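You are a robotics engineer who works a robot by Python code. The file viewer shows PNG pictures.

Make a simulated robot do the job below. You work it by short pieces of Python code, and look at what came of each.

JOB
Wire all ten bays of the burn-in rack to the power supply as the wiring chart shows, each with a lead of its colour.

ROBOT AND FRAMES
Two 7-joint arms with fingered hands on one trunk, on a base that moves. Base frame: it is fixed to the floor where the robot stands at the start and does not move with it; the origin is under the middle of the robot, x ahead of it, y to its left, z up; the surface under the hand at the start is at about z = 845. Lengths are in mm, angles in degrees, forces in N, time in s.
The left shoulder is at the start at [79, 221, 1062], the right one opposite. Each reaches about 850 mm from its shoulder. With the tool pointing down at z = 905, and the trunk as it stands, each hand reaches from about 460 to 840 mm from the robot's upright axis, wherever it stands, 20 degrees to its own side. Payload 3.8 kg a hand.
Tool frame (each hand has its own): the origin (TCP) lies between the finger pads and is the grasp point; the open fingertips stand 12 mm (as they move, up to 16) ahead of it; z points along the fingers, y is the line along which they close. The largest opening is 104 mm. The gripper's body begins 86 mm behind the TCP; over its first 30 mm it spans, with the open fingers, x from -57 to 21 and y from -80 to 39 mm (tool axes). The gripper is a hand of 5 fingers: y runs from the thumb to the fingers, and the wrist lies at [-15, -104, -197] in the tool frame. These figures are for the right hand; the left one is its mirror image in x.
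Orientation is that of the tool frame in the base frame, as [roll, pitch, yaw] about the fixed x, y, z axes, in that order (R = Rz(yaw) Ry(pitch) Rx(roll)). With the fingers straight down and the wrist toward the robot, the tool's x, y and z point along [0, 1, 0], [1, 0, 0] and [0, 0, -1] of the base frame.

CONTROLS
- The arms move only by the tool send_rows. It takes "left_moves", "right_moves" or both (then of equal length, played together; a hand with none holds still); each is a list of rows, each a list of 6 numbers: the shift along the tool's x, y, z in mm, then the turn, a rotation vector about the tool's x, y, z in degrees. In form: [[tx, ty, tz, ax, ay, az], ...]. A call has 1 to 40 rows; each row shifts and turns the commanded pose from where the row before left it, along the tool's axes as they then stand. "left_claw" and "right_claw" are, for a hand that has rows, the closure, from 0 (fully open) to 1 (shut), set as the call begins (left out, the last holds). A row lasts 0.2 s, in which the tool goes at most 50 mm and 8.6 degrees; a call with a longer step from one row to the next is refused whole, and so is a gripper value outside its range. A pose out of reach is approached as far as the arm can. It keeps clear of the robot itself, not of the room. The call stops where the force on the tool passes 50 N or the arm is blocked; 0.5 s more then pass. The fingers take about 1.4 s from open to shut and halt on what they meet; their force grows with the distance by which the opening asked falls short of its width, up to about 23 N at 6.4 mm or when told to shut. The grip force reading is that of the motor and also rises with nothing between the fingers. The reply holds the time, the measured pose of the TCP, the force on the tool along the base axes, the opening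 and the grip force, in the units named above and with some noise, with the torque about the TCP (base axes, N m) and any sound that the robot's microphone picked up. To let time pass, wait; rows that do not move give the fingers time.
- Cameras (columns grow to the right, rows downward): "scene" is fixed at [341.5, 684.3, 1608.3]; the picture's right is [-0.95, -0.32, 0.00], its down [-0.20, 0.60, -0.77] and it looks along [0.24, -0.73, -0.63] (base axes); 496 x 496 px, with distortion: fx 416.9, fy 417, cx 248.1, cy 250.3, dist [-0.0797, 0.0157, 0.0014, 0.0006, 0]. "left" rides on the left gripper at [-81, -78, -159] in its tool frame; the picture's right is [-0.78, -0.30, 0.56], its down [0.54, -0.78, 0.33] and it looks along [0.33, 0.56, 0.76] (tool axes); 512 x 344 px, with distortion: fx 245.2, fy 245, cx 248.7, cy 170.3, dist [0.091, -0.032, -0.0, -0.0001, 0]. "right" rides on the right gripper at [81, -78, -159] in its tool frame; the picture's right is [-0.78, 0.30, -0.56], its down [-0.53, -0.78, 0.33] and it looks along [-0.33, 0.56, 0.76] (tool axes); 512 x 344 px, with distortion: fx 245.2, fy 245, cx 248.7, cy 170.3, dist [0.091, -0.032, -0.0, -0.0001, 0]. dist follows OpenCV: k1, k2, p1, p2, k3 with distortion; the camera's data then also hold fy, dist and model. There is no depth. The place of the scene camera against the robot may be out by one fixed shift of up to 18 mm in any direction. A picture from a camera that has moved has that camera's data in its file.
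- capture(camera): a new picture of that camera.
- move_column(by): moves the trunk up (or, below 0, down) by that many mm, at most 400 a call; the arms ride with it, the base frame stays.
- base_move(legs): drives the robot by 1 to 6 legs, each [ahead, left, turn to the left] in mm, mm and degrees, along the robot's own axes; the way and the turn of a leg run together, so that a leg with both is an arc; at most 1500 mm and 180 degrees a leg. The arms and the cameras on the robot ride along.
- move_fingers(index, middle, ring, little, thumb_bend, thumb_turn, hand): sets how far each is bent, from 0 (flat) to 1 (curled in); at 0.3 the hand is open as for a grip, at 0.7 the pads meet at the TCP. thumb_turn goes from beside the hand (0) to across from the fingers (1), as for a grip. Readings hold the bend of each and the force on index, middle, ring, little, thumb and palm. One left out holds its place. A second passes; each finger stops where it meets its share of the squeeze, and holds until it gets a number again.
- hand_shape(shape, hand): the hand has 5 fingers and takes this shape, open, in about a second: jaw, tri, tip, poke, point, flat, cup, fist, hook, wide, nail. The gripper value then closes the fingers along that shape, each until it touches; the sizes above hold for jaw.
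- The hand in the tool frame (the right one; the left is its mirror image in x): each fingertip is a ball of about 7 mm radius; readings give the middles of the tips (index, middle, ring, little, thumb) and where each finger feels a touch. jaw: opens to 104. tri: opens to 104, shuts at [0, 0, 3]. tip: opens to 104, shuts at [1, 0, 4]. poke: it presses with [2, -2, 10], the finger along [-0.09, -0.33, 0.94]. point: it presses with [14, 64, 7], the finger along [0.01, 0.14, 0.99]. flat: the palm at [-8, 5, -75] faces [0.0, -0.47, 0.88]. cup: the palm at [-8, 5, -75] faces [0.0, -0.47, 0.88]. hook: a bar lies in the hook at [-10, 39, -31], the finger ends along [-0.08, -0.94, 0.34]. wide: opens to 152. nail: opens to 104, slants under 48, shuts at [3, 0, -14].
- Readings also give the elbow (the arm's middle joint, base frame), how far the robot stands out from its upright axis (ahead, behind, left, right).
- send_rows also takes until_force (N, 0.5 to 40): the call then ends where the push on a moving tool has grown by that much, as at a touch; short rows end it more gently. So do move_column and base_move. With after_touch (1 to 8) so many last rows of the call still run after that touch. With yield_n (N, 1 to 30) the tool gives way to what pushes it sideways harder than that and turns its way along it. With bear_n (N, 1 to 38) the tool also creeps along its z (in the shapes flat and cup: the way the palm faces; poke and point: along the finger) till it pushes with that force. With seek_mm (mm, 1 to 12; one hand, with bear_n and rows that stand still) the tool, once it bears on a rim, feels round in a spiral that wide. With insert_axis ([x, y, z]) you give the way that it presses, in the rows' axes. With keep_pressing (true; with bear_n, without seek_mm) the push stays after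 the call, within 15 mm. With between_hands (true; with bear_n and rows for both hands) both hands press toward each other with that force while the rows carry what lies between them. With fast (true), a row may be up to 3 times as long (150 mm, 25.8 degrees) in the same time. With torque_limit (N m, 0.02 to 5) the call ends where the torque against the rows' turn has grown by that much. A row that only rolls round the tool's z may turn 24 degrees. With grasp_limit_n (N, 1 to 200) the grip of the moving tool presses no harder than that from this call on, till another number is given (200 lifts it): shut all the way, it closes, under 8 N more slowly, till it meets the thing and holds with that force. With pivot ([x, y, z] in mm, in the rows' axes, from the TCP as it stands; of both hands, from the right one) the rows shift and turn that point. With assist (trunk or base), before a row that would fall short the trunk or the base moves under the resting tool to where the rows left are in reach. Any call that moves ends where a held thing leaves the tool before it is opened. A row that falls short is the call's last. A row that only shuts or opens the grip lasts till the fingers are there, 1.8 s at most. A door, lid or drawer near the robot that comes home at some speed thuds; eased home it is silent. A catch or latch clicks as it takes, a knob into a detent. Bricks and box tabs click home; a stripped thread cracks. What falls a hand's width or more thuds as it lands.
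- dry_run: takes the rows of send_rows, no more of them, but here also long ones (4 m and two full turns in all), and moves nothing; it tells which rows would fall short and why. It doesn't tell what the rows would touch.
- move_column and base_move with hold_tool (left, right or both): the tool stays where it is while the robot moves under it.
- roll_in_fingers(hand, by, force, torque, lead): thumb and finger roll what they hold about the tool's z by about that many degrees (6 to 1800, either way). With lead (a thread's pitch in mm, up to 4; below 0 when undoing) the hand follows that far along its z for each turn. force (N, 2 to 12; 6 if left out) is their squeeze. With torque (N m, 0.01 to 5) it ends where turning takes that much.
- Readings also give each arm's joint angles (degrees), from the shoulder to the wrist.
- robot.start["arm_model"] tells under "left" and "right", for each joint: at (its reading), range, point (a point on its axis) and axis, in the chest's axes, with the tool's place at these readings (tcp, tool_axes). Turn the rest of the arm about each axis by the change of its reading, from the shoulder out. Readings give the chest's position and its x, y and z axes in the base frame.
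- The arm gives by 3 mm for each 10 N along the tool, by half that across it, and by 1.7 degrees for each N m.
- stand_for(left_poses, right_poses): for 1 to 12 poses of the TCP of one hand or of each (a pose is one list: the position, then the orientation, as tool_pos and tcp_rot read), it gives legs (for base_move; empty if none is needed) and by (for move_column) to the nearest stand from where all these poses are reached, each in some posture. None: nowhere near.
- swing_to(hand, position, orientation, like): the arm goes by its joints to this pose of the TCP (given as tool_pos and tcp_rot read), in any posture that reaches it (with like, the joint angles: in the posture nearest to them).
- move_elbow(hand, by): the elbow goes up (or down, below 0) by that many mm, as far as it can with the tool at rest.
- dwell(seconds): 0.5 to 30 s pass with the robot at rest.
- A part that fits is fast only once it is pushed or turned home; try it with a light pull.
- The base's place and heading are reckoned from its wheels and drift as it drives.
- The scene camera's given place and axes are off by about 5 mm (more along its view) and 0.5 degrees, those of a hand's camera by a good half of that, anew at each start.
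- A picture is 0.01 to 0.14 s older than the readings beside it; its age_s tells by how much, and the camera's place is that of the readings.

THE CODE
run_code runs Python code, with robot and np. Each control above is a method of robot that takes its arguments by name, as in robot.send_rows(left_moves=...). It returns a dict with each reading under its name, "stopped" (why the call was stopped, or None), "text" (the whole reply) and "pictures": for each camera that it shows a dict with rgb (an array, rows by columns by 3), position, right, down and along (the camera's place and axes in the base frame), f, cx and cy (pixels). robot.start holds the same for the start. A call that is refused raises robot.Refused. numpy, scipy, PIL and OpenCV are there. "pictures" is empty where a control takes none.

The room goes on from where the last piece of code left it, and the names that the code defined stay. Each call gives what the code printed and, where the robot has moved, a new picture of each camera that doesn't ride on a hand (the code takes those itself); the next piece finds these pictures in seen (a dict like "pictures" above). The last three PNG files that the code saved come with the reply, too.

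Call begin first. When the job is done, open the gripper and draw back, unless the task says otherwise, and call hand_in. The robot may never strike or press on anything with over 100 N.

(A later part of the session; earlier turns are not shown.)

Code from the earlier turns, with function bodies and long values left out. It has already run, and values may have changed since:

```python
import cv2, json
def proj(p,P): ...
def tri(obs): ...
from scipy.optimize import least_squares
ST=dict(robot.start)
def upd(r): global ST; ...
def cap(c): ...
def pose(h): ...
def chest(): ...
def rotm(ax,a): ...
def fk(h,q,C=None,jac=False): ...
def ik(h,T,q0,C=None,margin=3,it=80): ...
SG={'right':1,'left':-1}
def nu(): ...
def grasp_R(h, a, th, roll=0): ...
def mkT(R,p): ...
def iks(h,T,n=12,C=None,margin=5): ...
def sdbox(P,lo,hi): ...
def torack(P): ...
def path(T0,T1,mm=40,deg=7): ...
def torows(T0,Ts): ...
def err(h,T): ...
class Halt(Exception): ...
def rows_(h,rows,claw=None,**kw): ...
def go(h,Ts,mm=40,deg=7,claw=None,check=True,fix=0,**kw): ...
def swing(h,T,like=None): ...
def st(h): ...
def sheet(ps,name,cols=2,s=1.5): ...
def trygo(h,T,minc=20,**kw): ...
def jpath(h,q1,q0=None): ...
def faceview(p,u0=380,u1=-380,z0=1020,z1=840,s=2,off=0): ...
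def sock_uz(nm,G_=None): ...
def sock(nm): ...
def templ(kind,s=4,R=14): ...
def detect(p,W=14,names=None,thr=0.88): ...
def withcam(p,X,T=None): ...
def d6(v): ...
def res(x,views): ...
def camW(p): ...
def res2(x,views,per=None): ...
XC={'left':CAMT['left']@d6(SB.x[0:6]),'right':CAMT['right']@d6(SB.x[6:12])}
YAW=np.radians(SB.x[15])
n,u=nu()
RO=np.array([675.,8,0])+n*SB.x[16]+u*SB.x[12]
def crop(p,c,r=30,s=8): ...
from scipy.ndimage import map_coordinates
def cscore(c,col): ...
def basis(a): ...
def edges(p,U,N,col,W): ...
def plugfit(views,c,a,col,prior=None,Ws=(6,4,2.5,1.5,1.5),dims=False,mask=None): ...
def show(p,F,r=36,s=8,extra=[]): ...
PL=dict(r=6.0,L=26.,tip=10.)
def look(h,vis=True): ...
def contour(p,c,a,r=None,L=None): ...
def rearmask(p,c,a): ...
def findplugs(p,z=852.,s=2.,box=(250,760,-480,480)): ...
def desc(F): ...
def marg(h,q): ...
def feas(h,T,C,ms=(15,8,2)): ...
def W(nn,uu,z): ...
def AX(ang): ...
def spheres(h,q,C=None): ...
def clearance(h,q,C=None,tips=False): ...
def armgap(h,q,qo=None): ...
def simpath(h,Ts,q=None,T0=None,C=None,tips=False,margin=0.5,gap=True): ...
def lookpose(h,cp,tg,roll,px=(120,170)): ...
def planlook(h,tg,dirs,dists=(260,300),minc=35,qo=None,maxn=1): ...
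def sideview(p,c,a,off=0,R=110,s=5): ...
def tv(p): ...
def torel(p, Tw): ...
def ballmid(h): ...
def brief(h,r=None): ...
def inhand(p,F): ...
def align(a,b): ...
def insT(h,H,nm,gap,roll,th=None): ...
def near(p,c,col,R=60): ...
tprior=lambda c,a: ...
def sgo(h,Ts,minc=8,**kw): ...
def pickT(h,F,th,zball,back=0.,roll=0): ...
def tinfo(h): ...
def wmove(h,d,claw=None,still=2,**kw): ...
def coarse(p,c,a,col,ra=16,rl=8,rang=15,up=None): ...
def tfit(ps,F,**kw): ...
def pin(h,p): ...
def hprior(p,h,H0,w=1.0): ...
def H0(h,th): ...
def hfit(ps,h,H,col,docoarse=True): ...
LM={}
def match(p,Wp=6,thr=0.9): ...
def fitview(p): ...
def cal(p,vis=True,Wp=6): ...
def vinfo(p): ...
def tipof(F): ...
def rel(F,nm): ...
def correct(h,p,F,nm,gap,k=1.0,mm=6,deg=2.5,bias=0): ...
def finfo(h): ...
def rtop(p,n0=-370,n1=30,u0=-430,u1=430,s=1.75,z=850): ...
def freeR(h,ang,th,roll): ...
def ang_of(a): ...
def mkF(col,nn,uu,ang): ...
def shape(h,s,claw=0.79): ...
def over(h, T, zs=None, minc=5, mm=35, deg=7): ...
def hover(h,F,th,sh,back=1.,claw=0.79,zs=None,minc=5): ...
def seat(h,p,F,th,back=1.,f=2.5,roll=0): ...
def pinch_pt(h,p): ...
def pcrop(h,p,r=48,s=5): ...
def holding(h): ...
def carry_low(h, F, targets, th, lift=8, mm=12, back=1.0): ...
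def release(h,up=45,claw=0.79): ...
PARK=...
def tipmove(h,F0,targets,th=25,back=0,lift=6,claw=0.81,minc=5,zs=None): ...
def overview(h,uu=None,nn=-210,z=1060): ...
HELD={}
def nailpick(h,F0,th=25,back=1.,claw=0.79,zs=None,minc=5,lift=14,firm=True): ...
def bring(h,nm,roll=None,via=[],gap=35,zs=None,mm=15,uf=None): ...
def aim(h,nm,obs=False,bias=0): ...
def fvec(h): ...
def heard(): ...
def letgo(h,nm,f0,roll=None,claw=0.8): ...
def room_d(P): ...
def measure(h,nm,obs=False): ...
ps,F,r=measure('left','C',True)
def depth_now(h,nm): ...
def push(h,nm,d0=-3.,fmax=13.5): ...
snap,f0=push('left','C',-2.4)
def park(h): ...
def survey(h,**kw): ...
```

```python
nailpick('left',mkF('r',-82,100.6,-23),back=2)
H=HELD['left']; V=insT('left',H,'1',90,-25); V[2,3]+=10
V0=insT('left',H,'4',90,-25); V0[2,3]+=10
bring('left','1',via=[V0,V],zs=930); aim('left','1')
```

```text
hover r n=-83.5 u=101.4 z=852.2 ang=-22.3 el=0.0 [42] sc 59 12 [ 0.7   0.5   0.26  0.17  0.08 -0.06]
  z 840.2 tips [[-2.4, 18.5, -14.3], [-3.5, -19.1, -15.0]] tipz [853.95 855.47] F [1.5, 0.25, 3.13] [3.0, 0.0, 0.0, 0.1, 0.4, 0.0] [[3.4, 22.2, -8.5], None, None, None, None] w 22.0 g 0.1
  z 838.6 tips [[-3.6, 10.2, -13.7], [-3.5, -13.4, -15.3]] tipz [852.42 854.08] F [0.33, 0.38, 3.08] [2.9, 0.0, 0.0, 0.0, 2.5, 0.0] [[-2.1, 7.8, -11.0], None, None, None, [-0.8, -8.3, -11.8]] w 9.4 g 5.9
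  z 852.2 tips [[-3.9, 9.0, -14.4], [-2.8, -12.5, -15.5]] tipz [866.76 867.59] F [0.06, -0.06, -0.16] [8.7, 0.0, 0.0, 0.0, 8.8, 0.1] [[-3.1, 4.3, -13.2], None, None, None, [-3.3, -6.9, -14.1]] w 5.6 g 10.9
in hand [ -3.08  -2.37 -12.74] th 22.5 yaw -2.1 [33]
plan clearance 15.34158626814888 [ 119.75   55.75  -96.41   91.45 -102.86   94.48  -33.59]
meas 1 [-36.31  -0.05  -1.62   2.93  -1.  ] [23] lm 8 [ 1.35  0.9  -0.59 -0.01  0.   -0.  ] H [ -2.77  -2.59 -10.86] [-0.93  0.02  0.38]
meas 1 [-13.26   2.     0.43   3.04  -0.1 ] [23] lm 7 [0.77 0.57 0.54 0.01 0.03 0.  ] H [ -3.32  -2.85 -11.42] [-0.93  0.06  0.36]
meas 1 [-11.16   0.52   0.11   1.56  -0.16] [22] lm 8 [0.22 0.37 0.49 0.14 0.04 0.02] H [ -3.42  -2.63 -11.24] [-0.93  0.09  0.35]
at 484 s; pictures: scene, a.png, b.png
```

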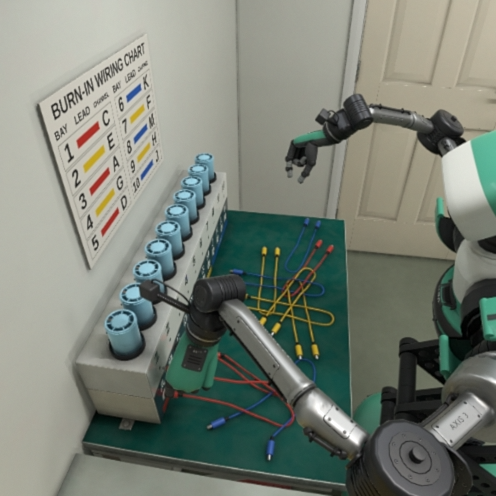

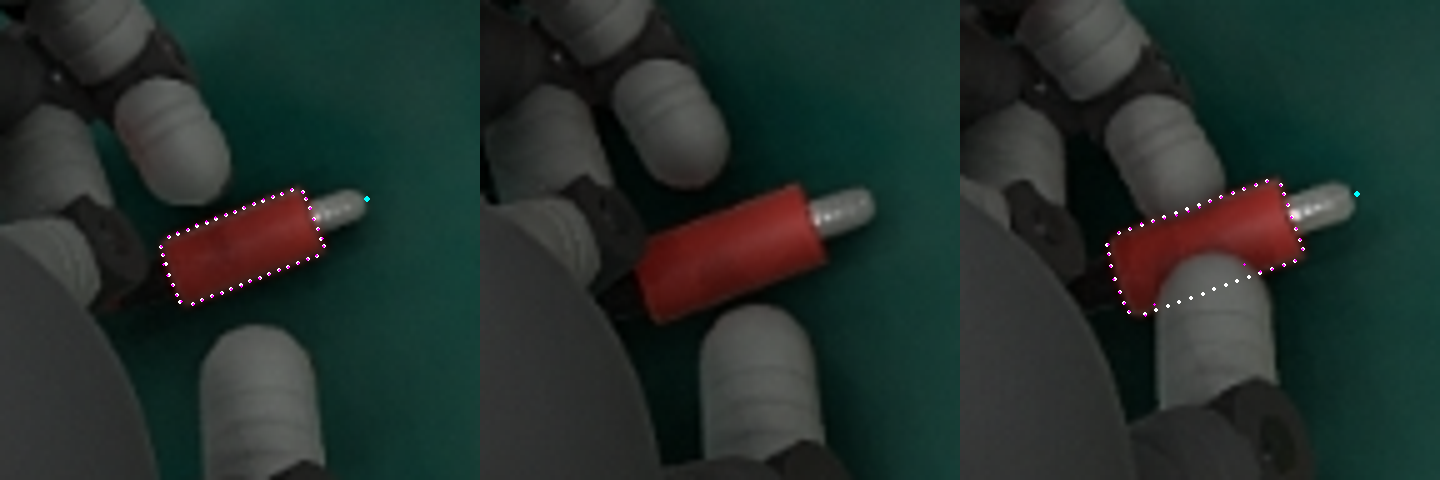

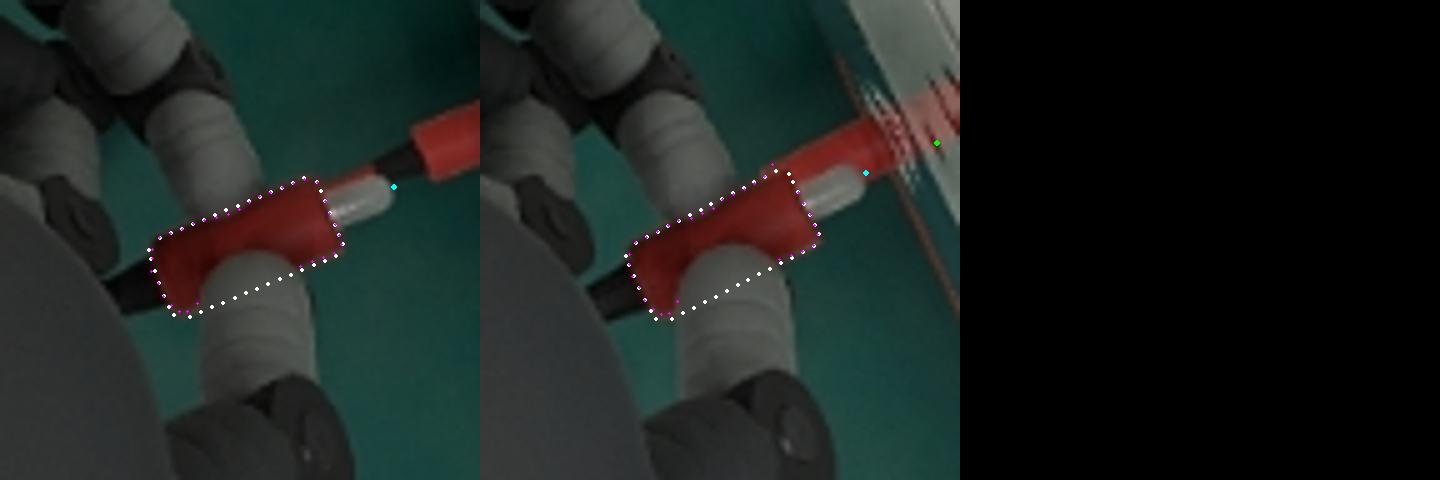

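```python
def pinobs(p,c,a):
    im=p['rgb'].astype(np.float32).min(2); out=[]
    for s_ in [3,4,5,6,7]:
        P=c+a*(PL['L']/2+s_); U=proj(p,[P,P+a*0.5]); d=U[1]-U[0]; d/=np.linalg.norm(d); N=np.array([d[1],-d[0]])
        e=np.cross(a,np.array(p['position'])-P); e/=np.linalg.norm(e); rp=abs((proj(p,P+e*2.8)[0]-U[0])@N)
        ts=np.arange(-rp-6,rp+6.01,0.2); X=U[0]+ts[:,None]*N; v=map_coordinates(im,[X[:,1],X[:,0]],order=1,mode='nearest')
        k=int(round(rp/0.2)); vs=np.minimum(v,np.percentile(v,70)+8); g=np.gradient(cv2.GaussianBlur(vs.reshape(-1,1).astype(np.float32),(1,0),0,sigmaY=2.5).ravel())
        best=None
        for kk in range(int(1.6*k),int(2.25*k)+1):
            sc=np.minimum(g[:-kk],-g[kk:])+0.3*(g[:-kk]-g[kk:]); j=sc.argmax()
            if best is None or sc[j]>best[0]: best=(sc[j],j,kk,min(g[j],-g[j+kk]))
        if best[3]>1.0: out.append((s_,U[0]+N*(ts[best[1]]+best[2]*0.1),N))
    return out
def hfit(ps,h,H,col,docoarse=True):
    p=ps[0]; T=tv(p); c=T[:3,:3]@H['c']+T[:3,3]; a=T[:3,:3]@H['a']
    if docoarse:
        up=np.array(p['position'])-c; up-=a*(up@a); up/=np.linalg.norm(up); _,c,a=coarse(p,c,a,col,ra=4.5,rl=1.5,rang=5,up=up)
    pr_=hprior(p,h,H); F=plugfit(ps,c,a,col,prior=pr_,Ws=(3,2)); po=pinobs(p,F['c'],F['a'])
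    def pr2(c,a):
        o=np.array([(proj(p,c+a*(PL['L']/2+s_))[0]-E)@N for s_,E,N in po]); return np.r_[pr_(c,a),1.3*np.sign(o)*np.sqrt(np.log1p(o**2))]
    F=plugfit(ps,F['c'],F['a'],col,prior=pr2,Ws=(2,1.5,1.5)); F['col']=col; F['pin']=len(po); F['n'][0]+=len(po)
    F['obs'].append((p,None,[E for _,E,_ in po],None)); return F
wmove('left',-n*10,N=2)
aim('left','1')
```

```text
meas 1 [-14.62  -1.04  -1.39  -0.71  -0.04] [29] lm 8 [ 1.18  0.9  -0.52  0.06  0.01 -0.02] H [ -2.59  -2.12 -10.49] [-0.93  0.05  0.36]
meas 1 [-14.11  -0.44  -0.02  -0.21  -0.07] [27] lm 7 [ 0.33  0.11  0.99 -0.03 -0.07 -0.02] H [ -2.52  -2.   -10.35] [-0.93  0.06  0.36]
at 488 s; pictures: scene, b.png
```

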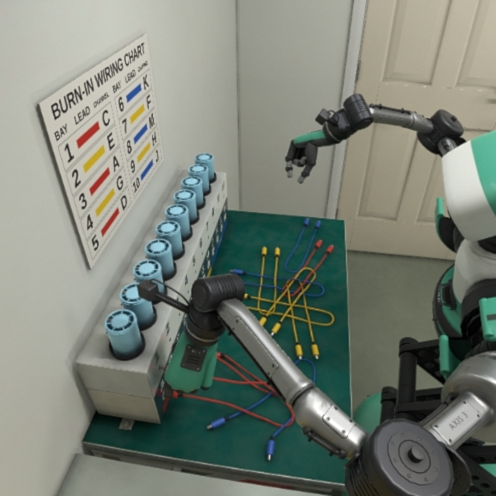

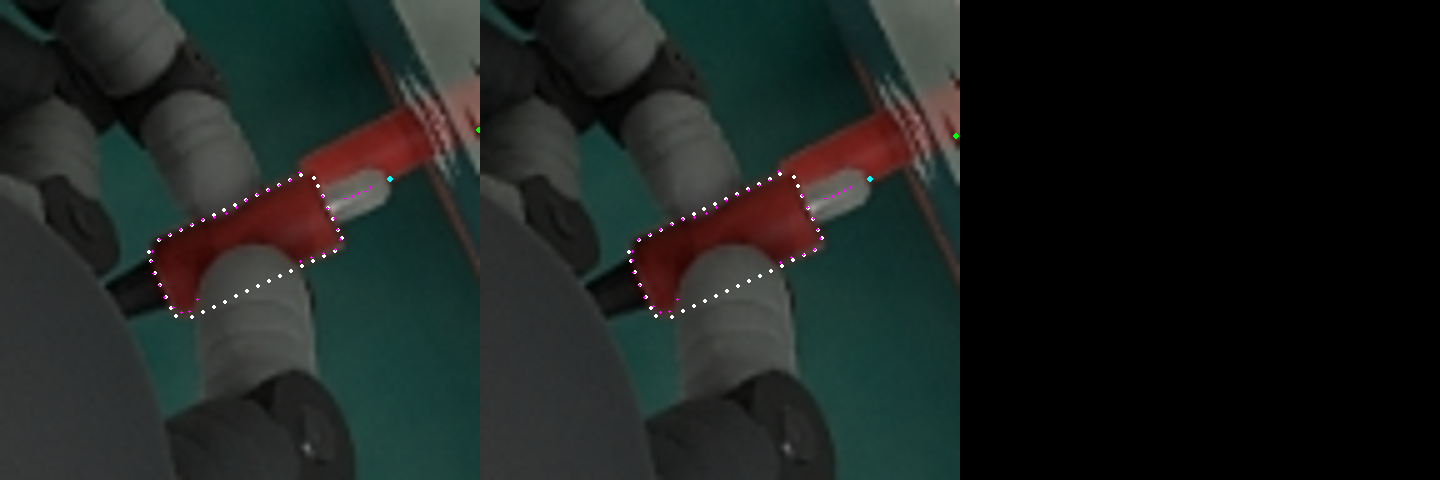

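```python
snap,f0=push('left','1'); print(snap)
if snap: letgo('left','1',f0); pl=survey('left')
```

```text
-1.5:0.1/0.0/-0.0 0.0:-0.3/-0.3/0.2 1.5:-0.1/-0.3/-0.2 3.0:1.9/1.1/-0.6 4.5:2.5/0.4/-0.2 6.0:4.7/-0.1/-1.2 [seen [ 3.74  0.06 -1.58 -1.46  1.07] n26] 7.5:6.1/0.3/-0.3 9.0:7.9/0.1/-0.6 10.5:8.8/0.5/-0.6 12.0:11.0/0.1/-0.9 13.5:8.0/0.2/-0.5snap 15.0:9.6/0.2/-0.5 16.5:13.6/-0.1/-0.9
True
relax/pull -7.6 -2.3 -2.3 -1.7 -0.0 1.4
seated 1 [9.85 0.09 0.54 1.48 1.34] [27] 8
r n=-43.6 u=296.0 z=852.0 ang=-168.8 el=0.0
r n=-66.2 u=168.8 z=852.0 ang=14.6 el=0.0
y n=-87.0 u=18.8 z=852.0 ang=163.2 el=0.0
y n=-158.0 u=62.0 z=852.0 ang=72.5 el=0.0
y n=-192.8 u=75.0 z=852.0 ang=70.4 el=0.0
y n=-248.9 u=129.7 z=852.0 ang=102.4 el=0.0
y n=-283.8 u=123.0 z=852.0 ang=97.6 el=0.0
b n=-107.3 u=322.9 z=852.0 ang=36.5 el=0.0
at 518 s; pictures: scene, c.png, b.png
```

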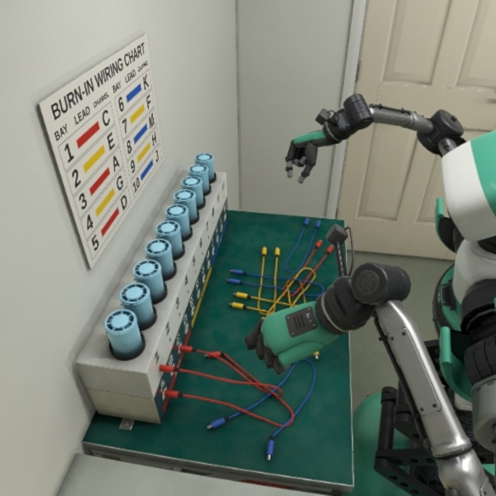

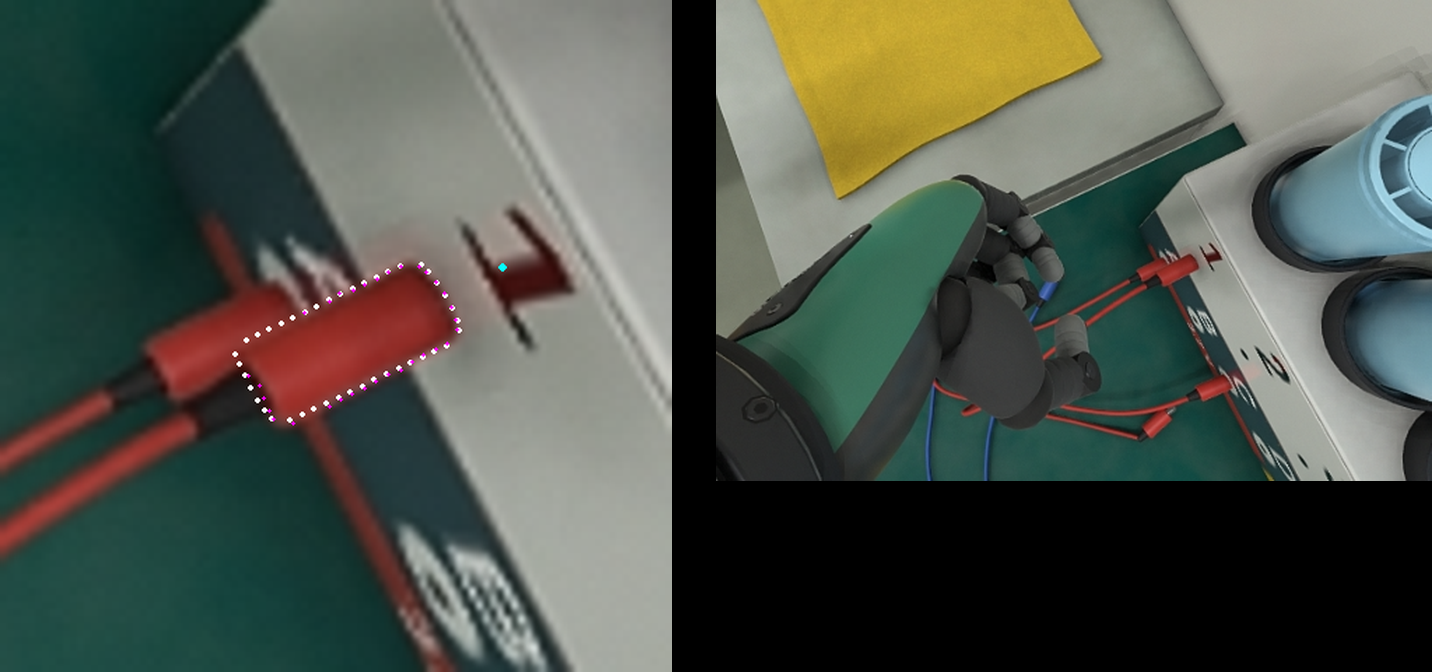

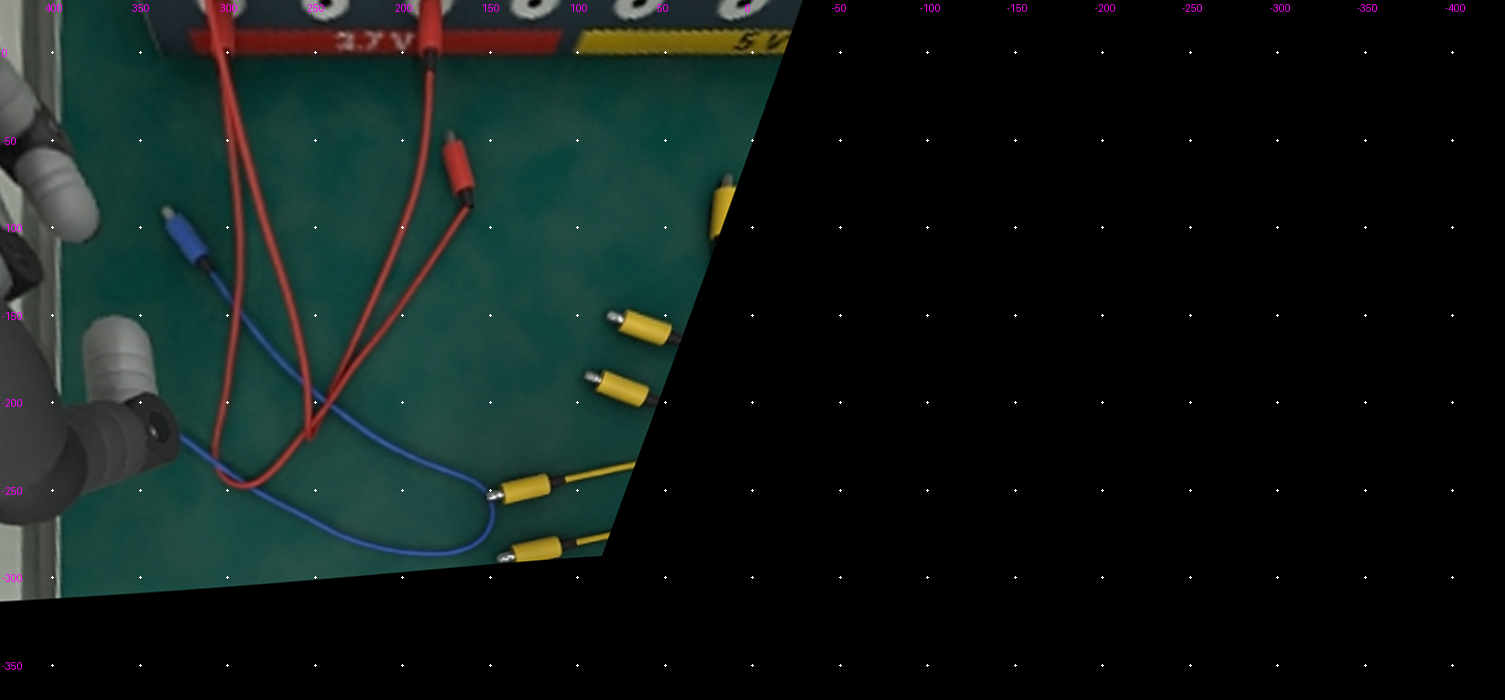

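```python
def baseT():
    x,y,a=ST['robot x, y, heading']; return mkT(rotm([0,0,1],np.radians(a)),[x,y,0])
def chest_at(nn,uu,ang=0,dz=0):
    B=mkT(rotm([0,0,1],YAW+np.radians(ang)),W(nn,uu,dz)); return B@np.linalg.inv(baseT())@chest()
def nomH(h): return H0(h,23)
def pickTn(h,F,th,z=853):
    Rg=grasp_R(h,F['a'],th,0); return mkT(Rg,np.r_[F['c'][:2],z]-Rg@np.array([2.5*SG[h],0,-14.3]))
tasks=[('R3a',pickTn('left',mkF('r',-315,-234,-113),25)),('R3b',pickTn('left',mkF('r',-282,-253,-110),25)),('Y4',pickTn('left',mkF('y',-168,-199,-87),25))]+[(k,insT('left',nomH('left'),k,-10,0)) for k in 'DEGH']+[(k,insT('left',nomH('left'),k,-10,-5)) for k in '235']
print([t[0] for t in tasks])
for nn in [-690,-730,-770]:
    for uu in [-180,-130,-80]:
        C=chest_at(nn,uu); print(nn,uu,[feas('left',T,C) for k,T in tasks])
```

```text
['R3a', 'R3b', 'Y4', 'D', 'E', 'G', 'H', '2', '3', '5']
-690 -180 [2, 8, 15, 15, 15, 15, 15, 15, 15, 15]
-690 -130 [8, 15, 15, 15, 15, 15, 15, 15, 15, 15]
-690 -80 [15, 15, 15, 15, 15, 15, 8, 15, 15, 15]
-730 -180 [8, 15, 15, 15, 15, 15, 15, 15, 15, 15]
-730 -130 [15, 15, 15, 15, 15, 15, 8, 15, 15, 15]
-730 -80 [15, 15, 15, 15, 15, 8, 0, 15, 15, 15]
-770 -180 [15, 15, 15, 15, 15, 15, 0, 15, 15, 15]
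-770 -130 [15, 15, 15, 15, 15, 0, 0, 15, 15, 15]
-770 -80 [15, 15, 15, 15, 15, 0, 0, 15, 15, 0]
at 518 s; pictures: none, as the robot has not moved
```

```python
def basepos():
    B=baseT(); q=torack(B[:3,3])[0]; return q[0],q[1],ang_of(B[:3,0])
def drive(nn,uu,ang=0):
    B=baseT(); n0,u0,a0=basepos(); legs=[]
    if nn<n0-3 or abs(ang-a0)>1:
        d=B[:3,:3].T@(nu()[0]*min(nn-n0,0)); legs.append([float(d[0]),float(d[1]),float(ang-a0)]); n0=min(nn,n0); a0=ang
    d=rotm([0,0,1],np.radians(-a0))@np.array([nn-n0,uu-u0,0]); legs.append([float(d[0]),float(d[1]),0.])
    r=upd(robot.base_move(legs=legs)); print('drive',np.round(legs,1).tolist(),r['stopped'],heard(),np.round(basepos(),1))
    if r['stopped']: raise Halt(r['stopped'])
def register(hs=('left','right')):
    global RO,YAW
    ps=[look(h,False) for h in hs]
    for Wp in (16,5,3):
        ps=[withcam(p,XC[p['cam']]) for p in ps]; ds=[match(p,Wp,0.9) for p in ps]; R0_,Y0=RO.copy(),YAW
        def f(x):
            y=Y0+np.radians(x[2]); u_=np.array([-np.sin(y),np.cos(y),0]); o=[x*0.01]
            for p,d in zip(ps,ds):
                if d: o.append((proj(p,[R0_+[x[0],x[1],0]+u_*LM[k][0]+[0,0,LM[k][1]] for k in d])-[v[0] for v in d.values()]).ravel())
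            return np.concatenate(o)
        s=least_squares(f,np.zeros(3),loss='soft_l1',f_scale=0.7); RO=R0_+[s.x[0],s.x[1],0]; YAW=Y0+np.radians(s.x[2])
        print('register',[len(d) for d in ds],s.x,'med res %.2f'%np.median(abs(s.fun)))
    globals()['n'],globals()['u']=nu()
    return [cal(p) for p in ps]
drive(-720,-140)
pl,pr=register(); print(vinfo(pl),vinfo(pr),basepos(),sep='\n')
sheet([rtop(pl),rtop(pr)],'a.png',1,1)
```

```text
drive [[-46.2, -7.5, 9.2], [0.0, -218.9, 0.0]] None [] [-719.3 -142.6   -0.4]
register [24, 10] [ 1.17  0.96 -0.27] med res 0.36
register [24, 10] [ 0.06  0.   -0.01] med res 0.37
register [24, 10] [-0. -0.  0.] med res 0.38
left lm=L1,2,L2,3,L3,4,L4,5,L5,6,LA,B,LB,LC,D,LD,E,LE,F,LF,G,LG,H,LH dx=[-0.63  1.61  0.76  0.17  0.11  0.13] res=0.07
right lm=9,L9,10,L10,K,LK,L,LL,M,LM dx=[ 0.77 -1.11 -0.08  0.04  0.17  0.04] res=0.09
(np.float64(-719.9623817172358), np.float64(-146.74462234366786), np.float64(-0.11747293559185593))
at 522 s; pictures: scene, a.png
```

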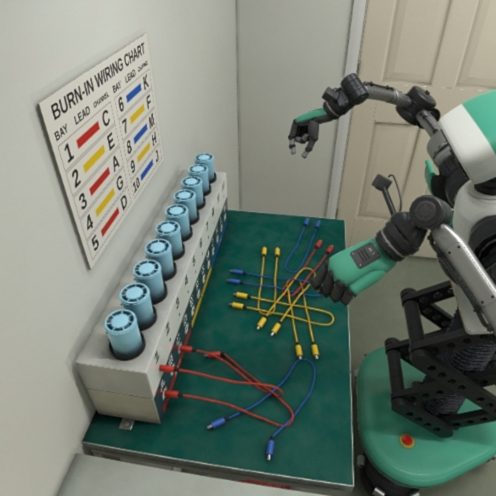

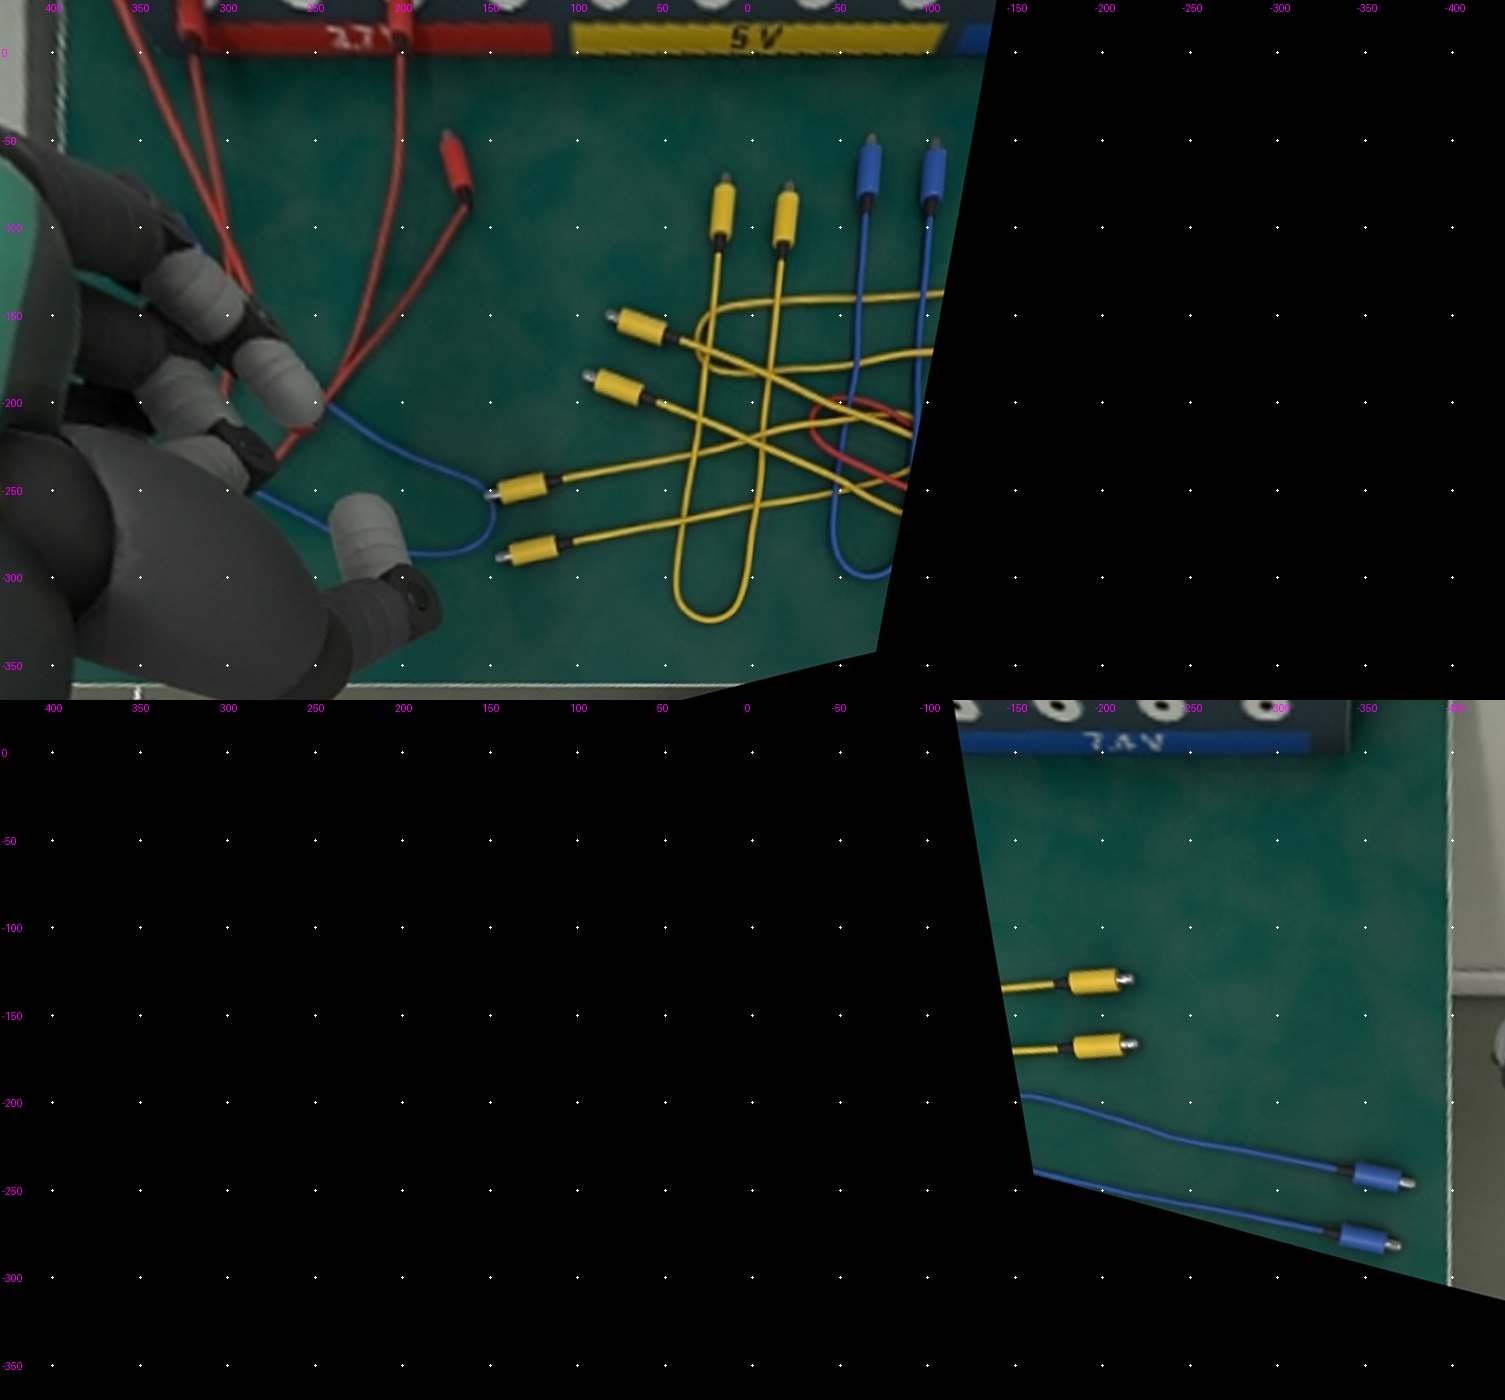

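```python
def opt(h,nn,uu,ang,ths=(25,10,0)):
    return [feas(h,pickTn(h,mkF('y',nn,uu,ang),th),chest()) for th in ths]
for h in ['left','right']:
    print(h,[(a,opt(h,*a)) for a in [(-158,62,72),(-100,85,45),(-85,80,25),(-193,75,70),(-249,130,102)]])
print(st('right'),st('left'))
```

```text
left [((-158, 62, 72), [2, 8, 8]), ((-100, 85, 45), [8, 8, 2]), ((-85, 80, 25), [15, 15, 8]), ((-193, 75, 70), [8, 8, 8]), ((-249, 130, 102), [8, 8, 15])]
right [((-158, 62, 72), [15, 8, 0]), ((-100, 85, 45), [0, 0, 0]), ((-85, 80, 25), [0, 0, 0]), ((-193, 75, 70), [15, 2, 0]), ((-249, 130, 102), [15, 8, 2])]
{'tool_pos': [540.0, -386.1, 1067.5], 'tcp_rot': [-179.7, -19.9, 68.4], 'ft_force': [-0.5, 0.6, -0.1], 'width': 21.1, 'joint angles': [141.7, 71.7, -99.1, 119.9, 80.7, -83.4, 85.0]} {'tool_pos': [358.8, 127.0, 1060.0], 'tcp_rot': [179.8, 15.0, 128.7], 'ft_force': [-0.3, -0.5, 0.4], 'width': 20.1, 'joint angles': [135.1, 88.0, -82.9, 135.3, -95.3, 94.8, -100.8]}
at 522 s; pictures: none, as the robot has not moved
```

```python
tipmove('left',mkF('y',-158,62,72),[(-92,84,20)],th=18)
```

```text
hover y n=-159.2 u=61.6 z=852.1 ang=68.5 el=-0.1 [42] sc 62 0 None
  z 857.1 tips [[-0.1, 16.8, 3.9], [0.5, -17.9, 3.6]] tipz [853.2  853.76] F [-0.21, 0.89, 3.06] [2.9, 0.1, 0.0, 0.1, 0.6, 0.0] [[4.6, 18.1, 10.9], None, None, None, [4.9, -19.6, 11.6]] w 20.6 g 0.1
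  z 859.0 tips [[0.6, 12.0, 5.2], [-0.2, -12.5, 2.9]] tipz [853.73 856.45] F [-1.24, 0.44, 3.93] [5.1, 0.0, 0.1, 0.1, 1.5, 0.0] [[2.6, 11.0, 9.5], None, None, None, [0.9, -4.2, 6.3]] w 2.7 g 6.1
held at end True [2.7, 0.1, 0.0, 0.1, 3.0, 0.1]
at 546 s; pictures: scene, a.png
```

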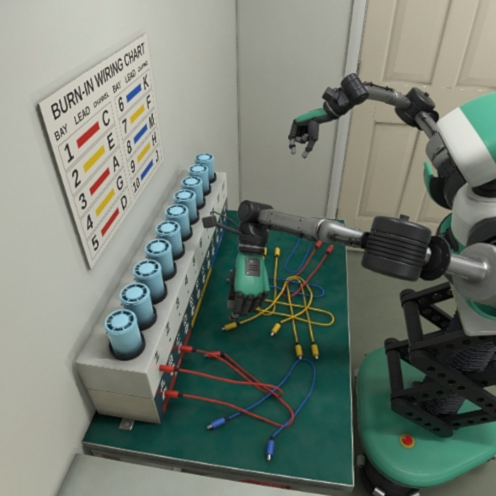

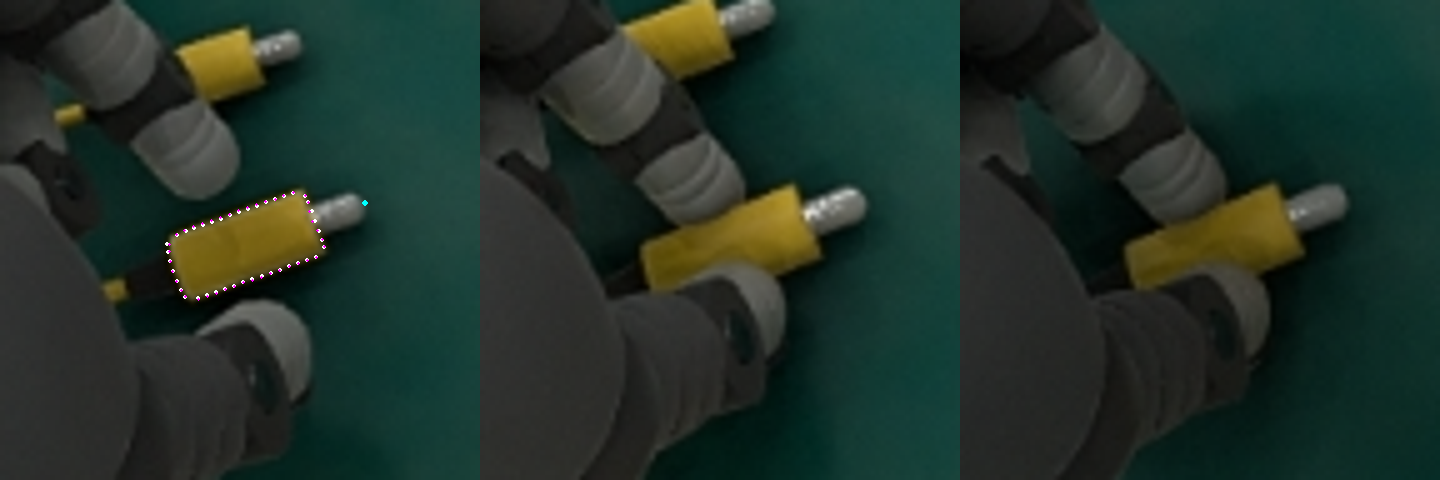

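```python
tipmove('left',mkF('r',-315,-234,-113),[(-318,-195,-98)],th=22)
p,F=hover('left',mkF('r',-318,-195,-98),25,'nail'); sheet([p,show(p,F,48,5)],'b.png',2,1.4)
```

```text
hover r n=-314.6 u=-233.1 z=852.1 ang=-112.5 el=0.1 [42] sc 61 8 [-0.03  0.66 -0.12  0.08  0.03  0.05]
  z 857.2 tips [[-0.2, 17.3, 4.2], [-1.1, -18.2, 3.3]] tipz [853.22 854.74] F [0.48, 1.01, 3.03] [2.7, 0.0, 0.0, 0.0, 2.4, 0.0] [[4.9, 16.3, 10.7], None, None, None, [4.6, -20.1, 10.9]] w 21.3 g 0.1
  z 858.4 tips [[-1.2, 10.3, 4.8], [-0.7, -14.2, 4.0]] tipz [854.28 855.14] F [-0.8, 1.11, 5.79] [1.5, 0.0, 0.0, 0.0, 7.7, 0.1] [[-1.6, 4.7, 6.0], None, None, None, [4.9, -14.9, 12.0]] w 4.5 g 3.0
held at end True [3.7, 0.1, 0.0, 0.0, 5.2, 0.0]
hover r n=-319.7 u=-195.9 z=852.1 ang=-100.5 el=-0.1 [39] sc 61 5 [-0.22  0.7  -0.05  0.05  0.02  0.09]
at 572 s; pictures: scene, a.png, b.png
```

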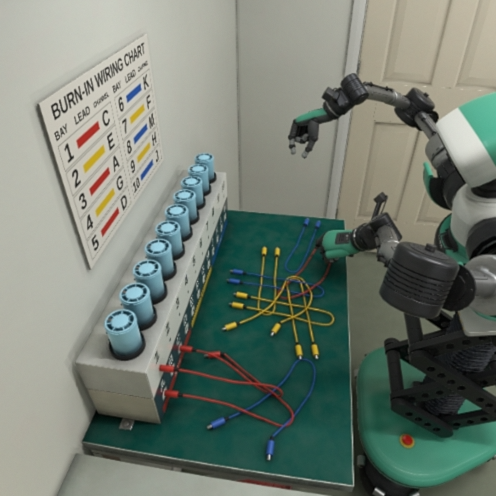

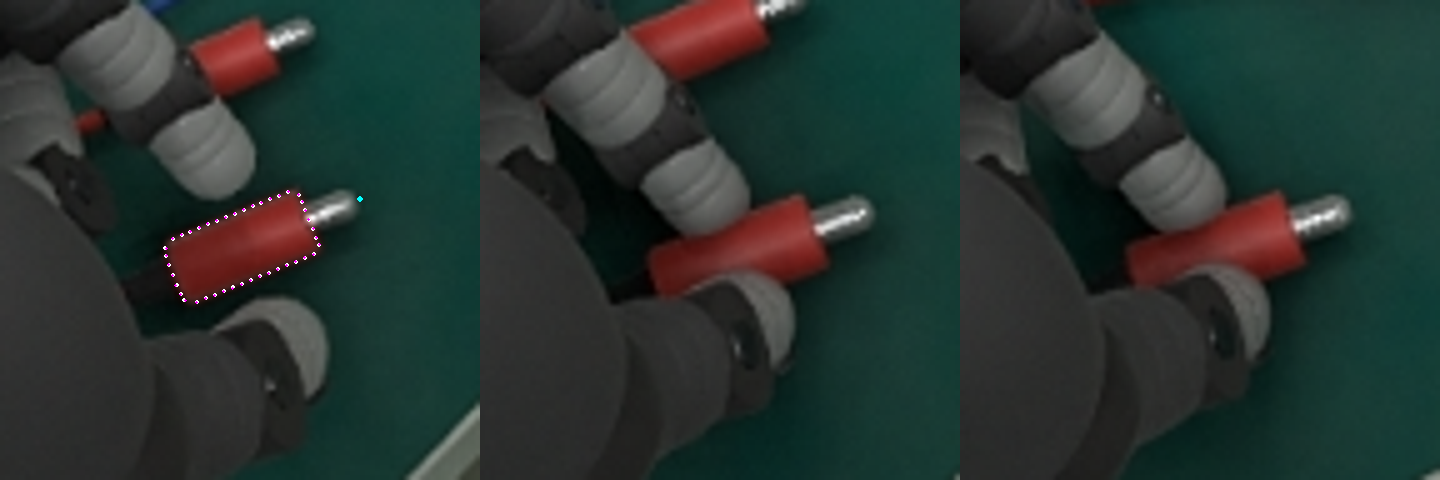

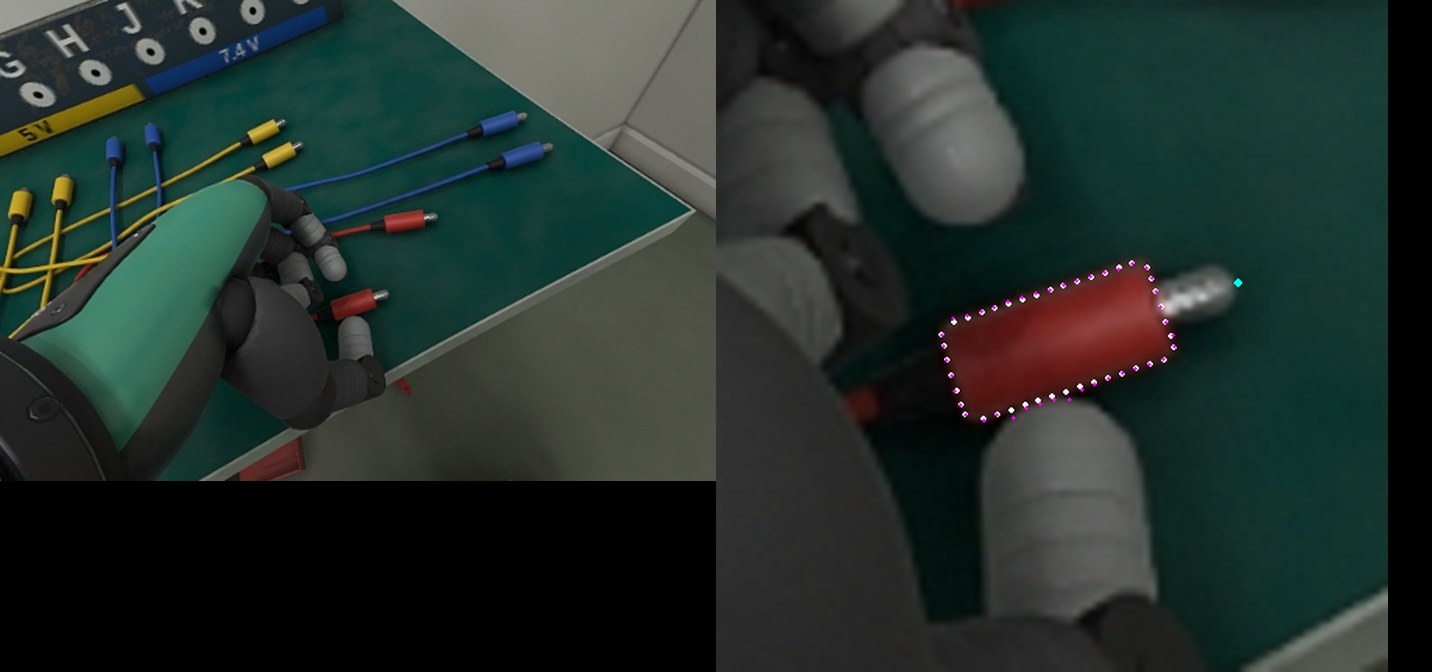

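```python
def viaT(h,nn,uu,z,ang,roll=0,th=23):
    Rg=grasp_R(h,AX(ang),th,roll); return mkT(Rg,W(nn,uu,z)-Rg@np.array([2.5*SG[h],0,-14.3]))
nailpick('left',F,back=2)
bring('left','D',roll=0,via=[viaT('left',-220,-120,1010,-60),viaT('left',-150,30,990,-15),viaT('left',-90,125,915,0)],zs=930,uf=3.5)
aim('left','D')
```

```text
hover r n=-319.3 u=-196.2 z=852.2 ang=-100.5 el=-0.0 [42] sc 60 6 [-0.43  0.19  0.85  0.16 -0.11  0.09]
  z 839.3 tips [[-3.4, 18.0, -13.4], [-2.6, -19.1, -14.9]] tipz [852.77 854.03] F [-0.63, 0.54, 4.35] [2.5, 0.0, 0.0, 0.0, 1.7, 0.1] [[2.3, 21.5, -8.4], None, None, None, [1.4, -21.0, -6.6]] w 21.5 g 0.1
  z 838.6 tips [[-4.2, 8.6, -14.0], [-2.9, -13.4, -14.6]] tipz [853.01 853.15] F [0.03, -0.07, 3.79] [3.7, 0.0, 0.0, 0.1, 2.1, 0.1] [[-1.2, 8.6, -11.5], None, None, None, [-1.7, -9.0, -13.2]] w 8.7 g 6.2
  z 852.1 tips [[-6.2, 8.0, -12.4], [-3.2, -12.9, -14.6]] tipz [865.89 866.79] F [-0.19, -0.11, -0.05] [9.0, 0.0, 0.0, 0.0, 9.1, 0.1] [[-4.6, 3.2, -10.7], None, None, None, [-5.1, -8.2, -11.4]] w 4.7 g 10.9
in hand [ -6.33  -3.28 -10.82] th 24.8 yaw -5.6 [36]
plan clearance 17.028991383706227 [ 124.04   22.4  -130.84   66.89 -101.64   80.92  -32.76]
meas D [-31.88   2.43  -0.8    5.08   4.07] [33] lm 10 [-1.23  0.24  0.68 -0.03  0.16  0.04] H [ -6.64  -2.71 -10.05] [-0.94 -0.01  0.34]
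meas D [-13.78   1.14  -0.3    0.68  -0.05] [34] lm 11 [-1.51  1.21 -0.34  0.11  0.06  0.08] H [-6.71 -2.66 -9.85] [-0.94  0.01  0.35]
at 614 s; pictures: scene, a.png, b.png
```

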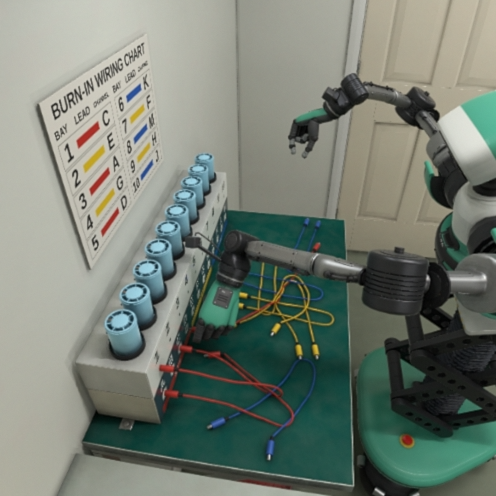

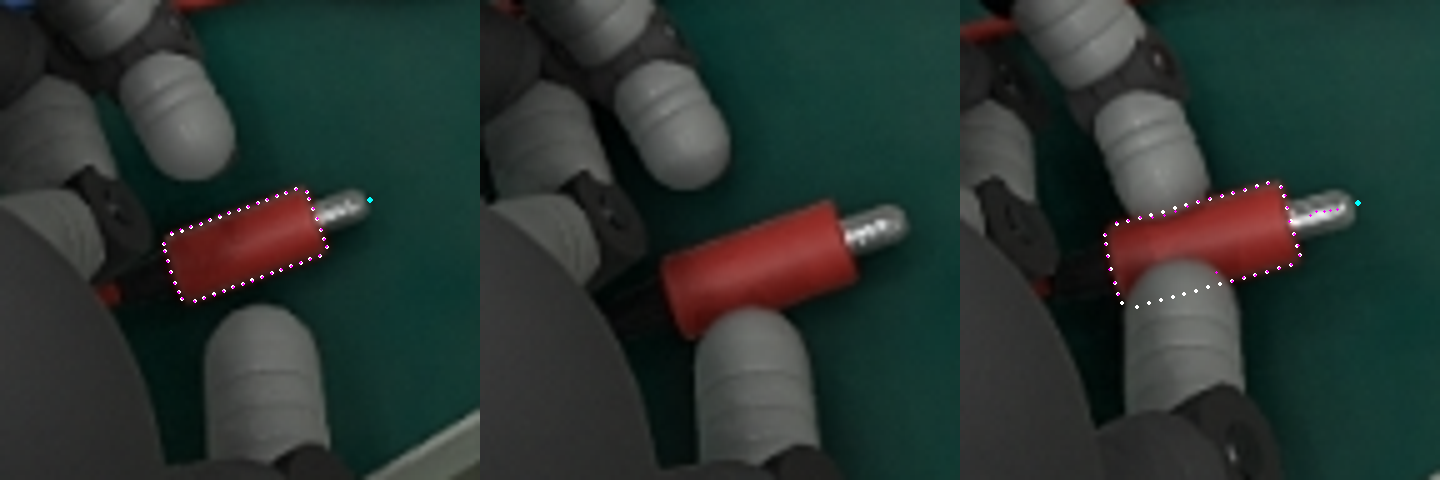

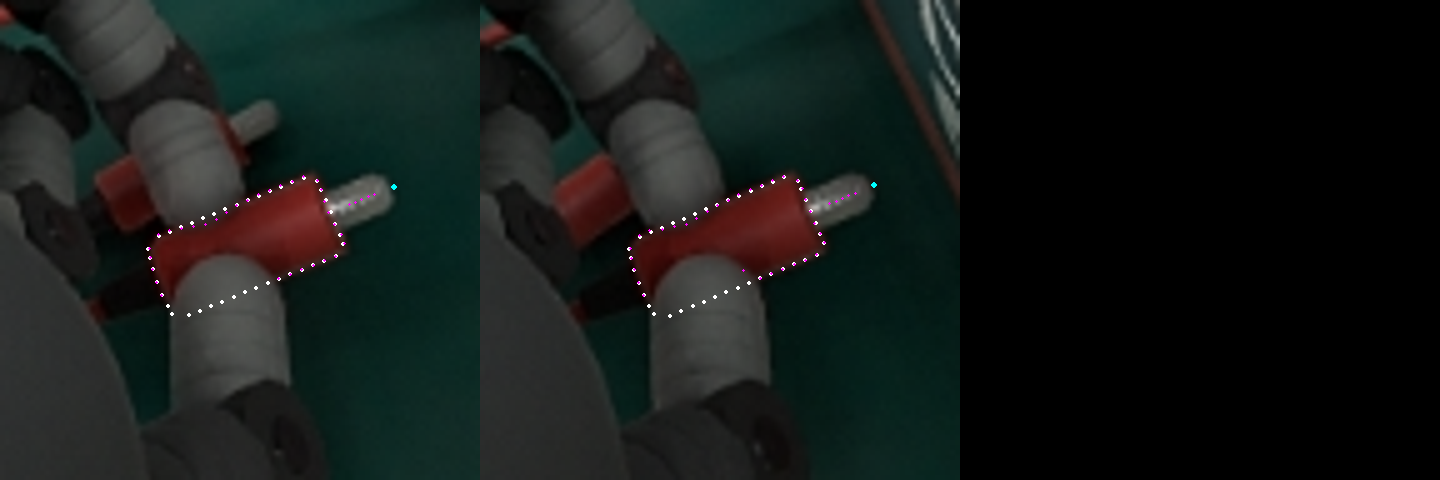

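```python
def finish(h,nm,roll):
    T=pose(h); T[:3,3]+=nu()[0]*16; q,c=simpath(h,[T]); print('clearance at the end %.1f'%c)
    if q is None or c<2: raise Halt('clearance')
    snap,f0=push(h,nm); print('snap',snap)
    if not snap: raise Halt('no snap')
    letgo(h,nm,f0,roll)
finish('left','D',0); pl=survey('left',uu=130)
```

```text
clearance at the end 10.7
-1.5:-0.6/0.1/-0.1 0.0:-0.2/-0.0/0.4 1.5:1.0/0.1/-0.4 3.0:1.4/-0.5/-0.1 4.5:2.0/-0.5/0.0 6.0:3.6/-1.1/-0.1 7.5:4.6/-0.6/-0.6 [seen [ 1.47 -1.2   0.86  0.24  5.43] n30]
Traceback (most recent call last):
  File "code71", line 8, in <module>
    finish('left','D',0); pl=survey('left',uu=130)
    ~~~~~~^^^^^^^^^^^^^^
  File "code71", line 5, in finish
    snap,f0=push(h,nm); print('snap',snap)
            ~~~~^^^^^^
  File "code60", line 15, in push
    print(' '.join(log)); wmove(h,-n*8,N=3); raise Halt('missed the hole')
                                             ^^^^^^^^^^^^^^^^^^^^^^^^^^^^^
Halt: missed the hole
at 624 s; pictures: scene, b.png
```

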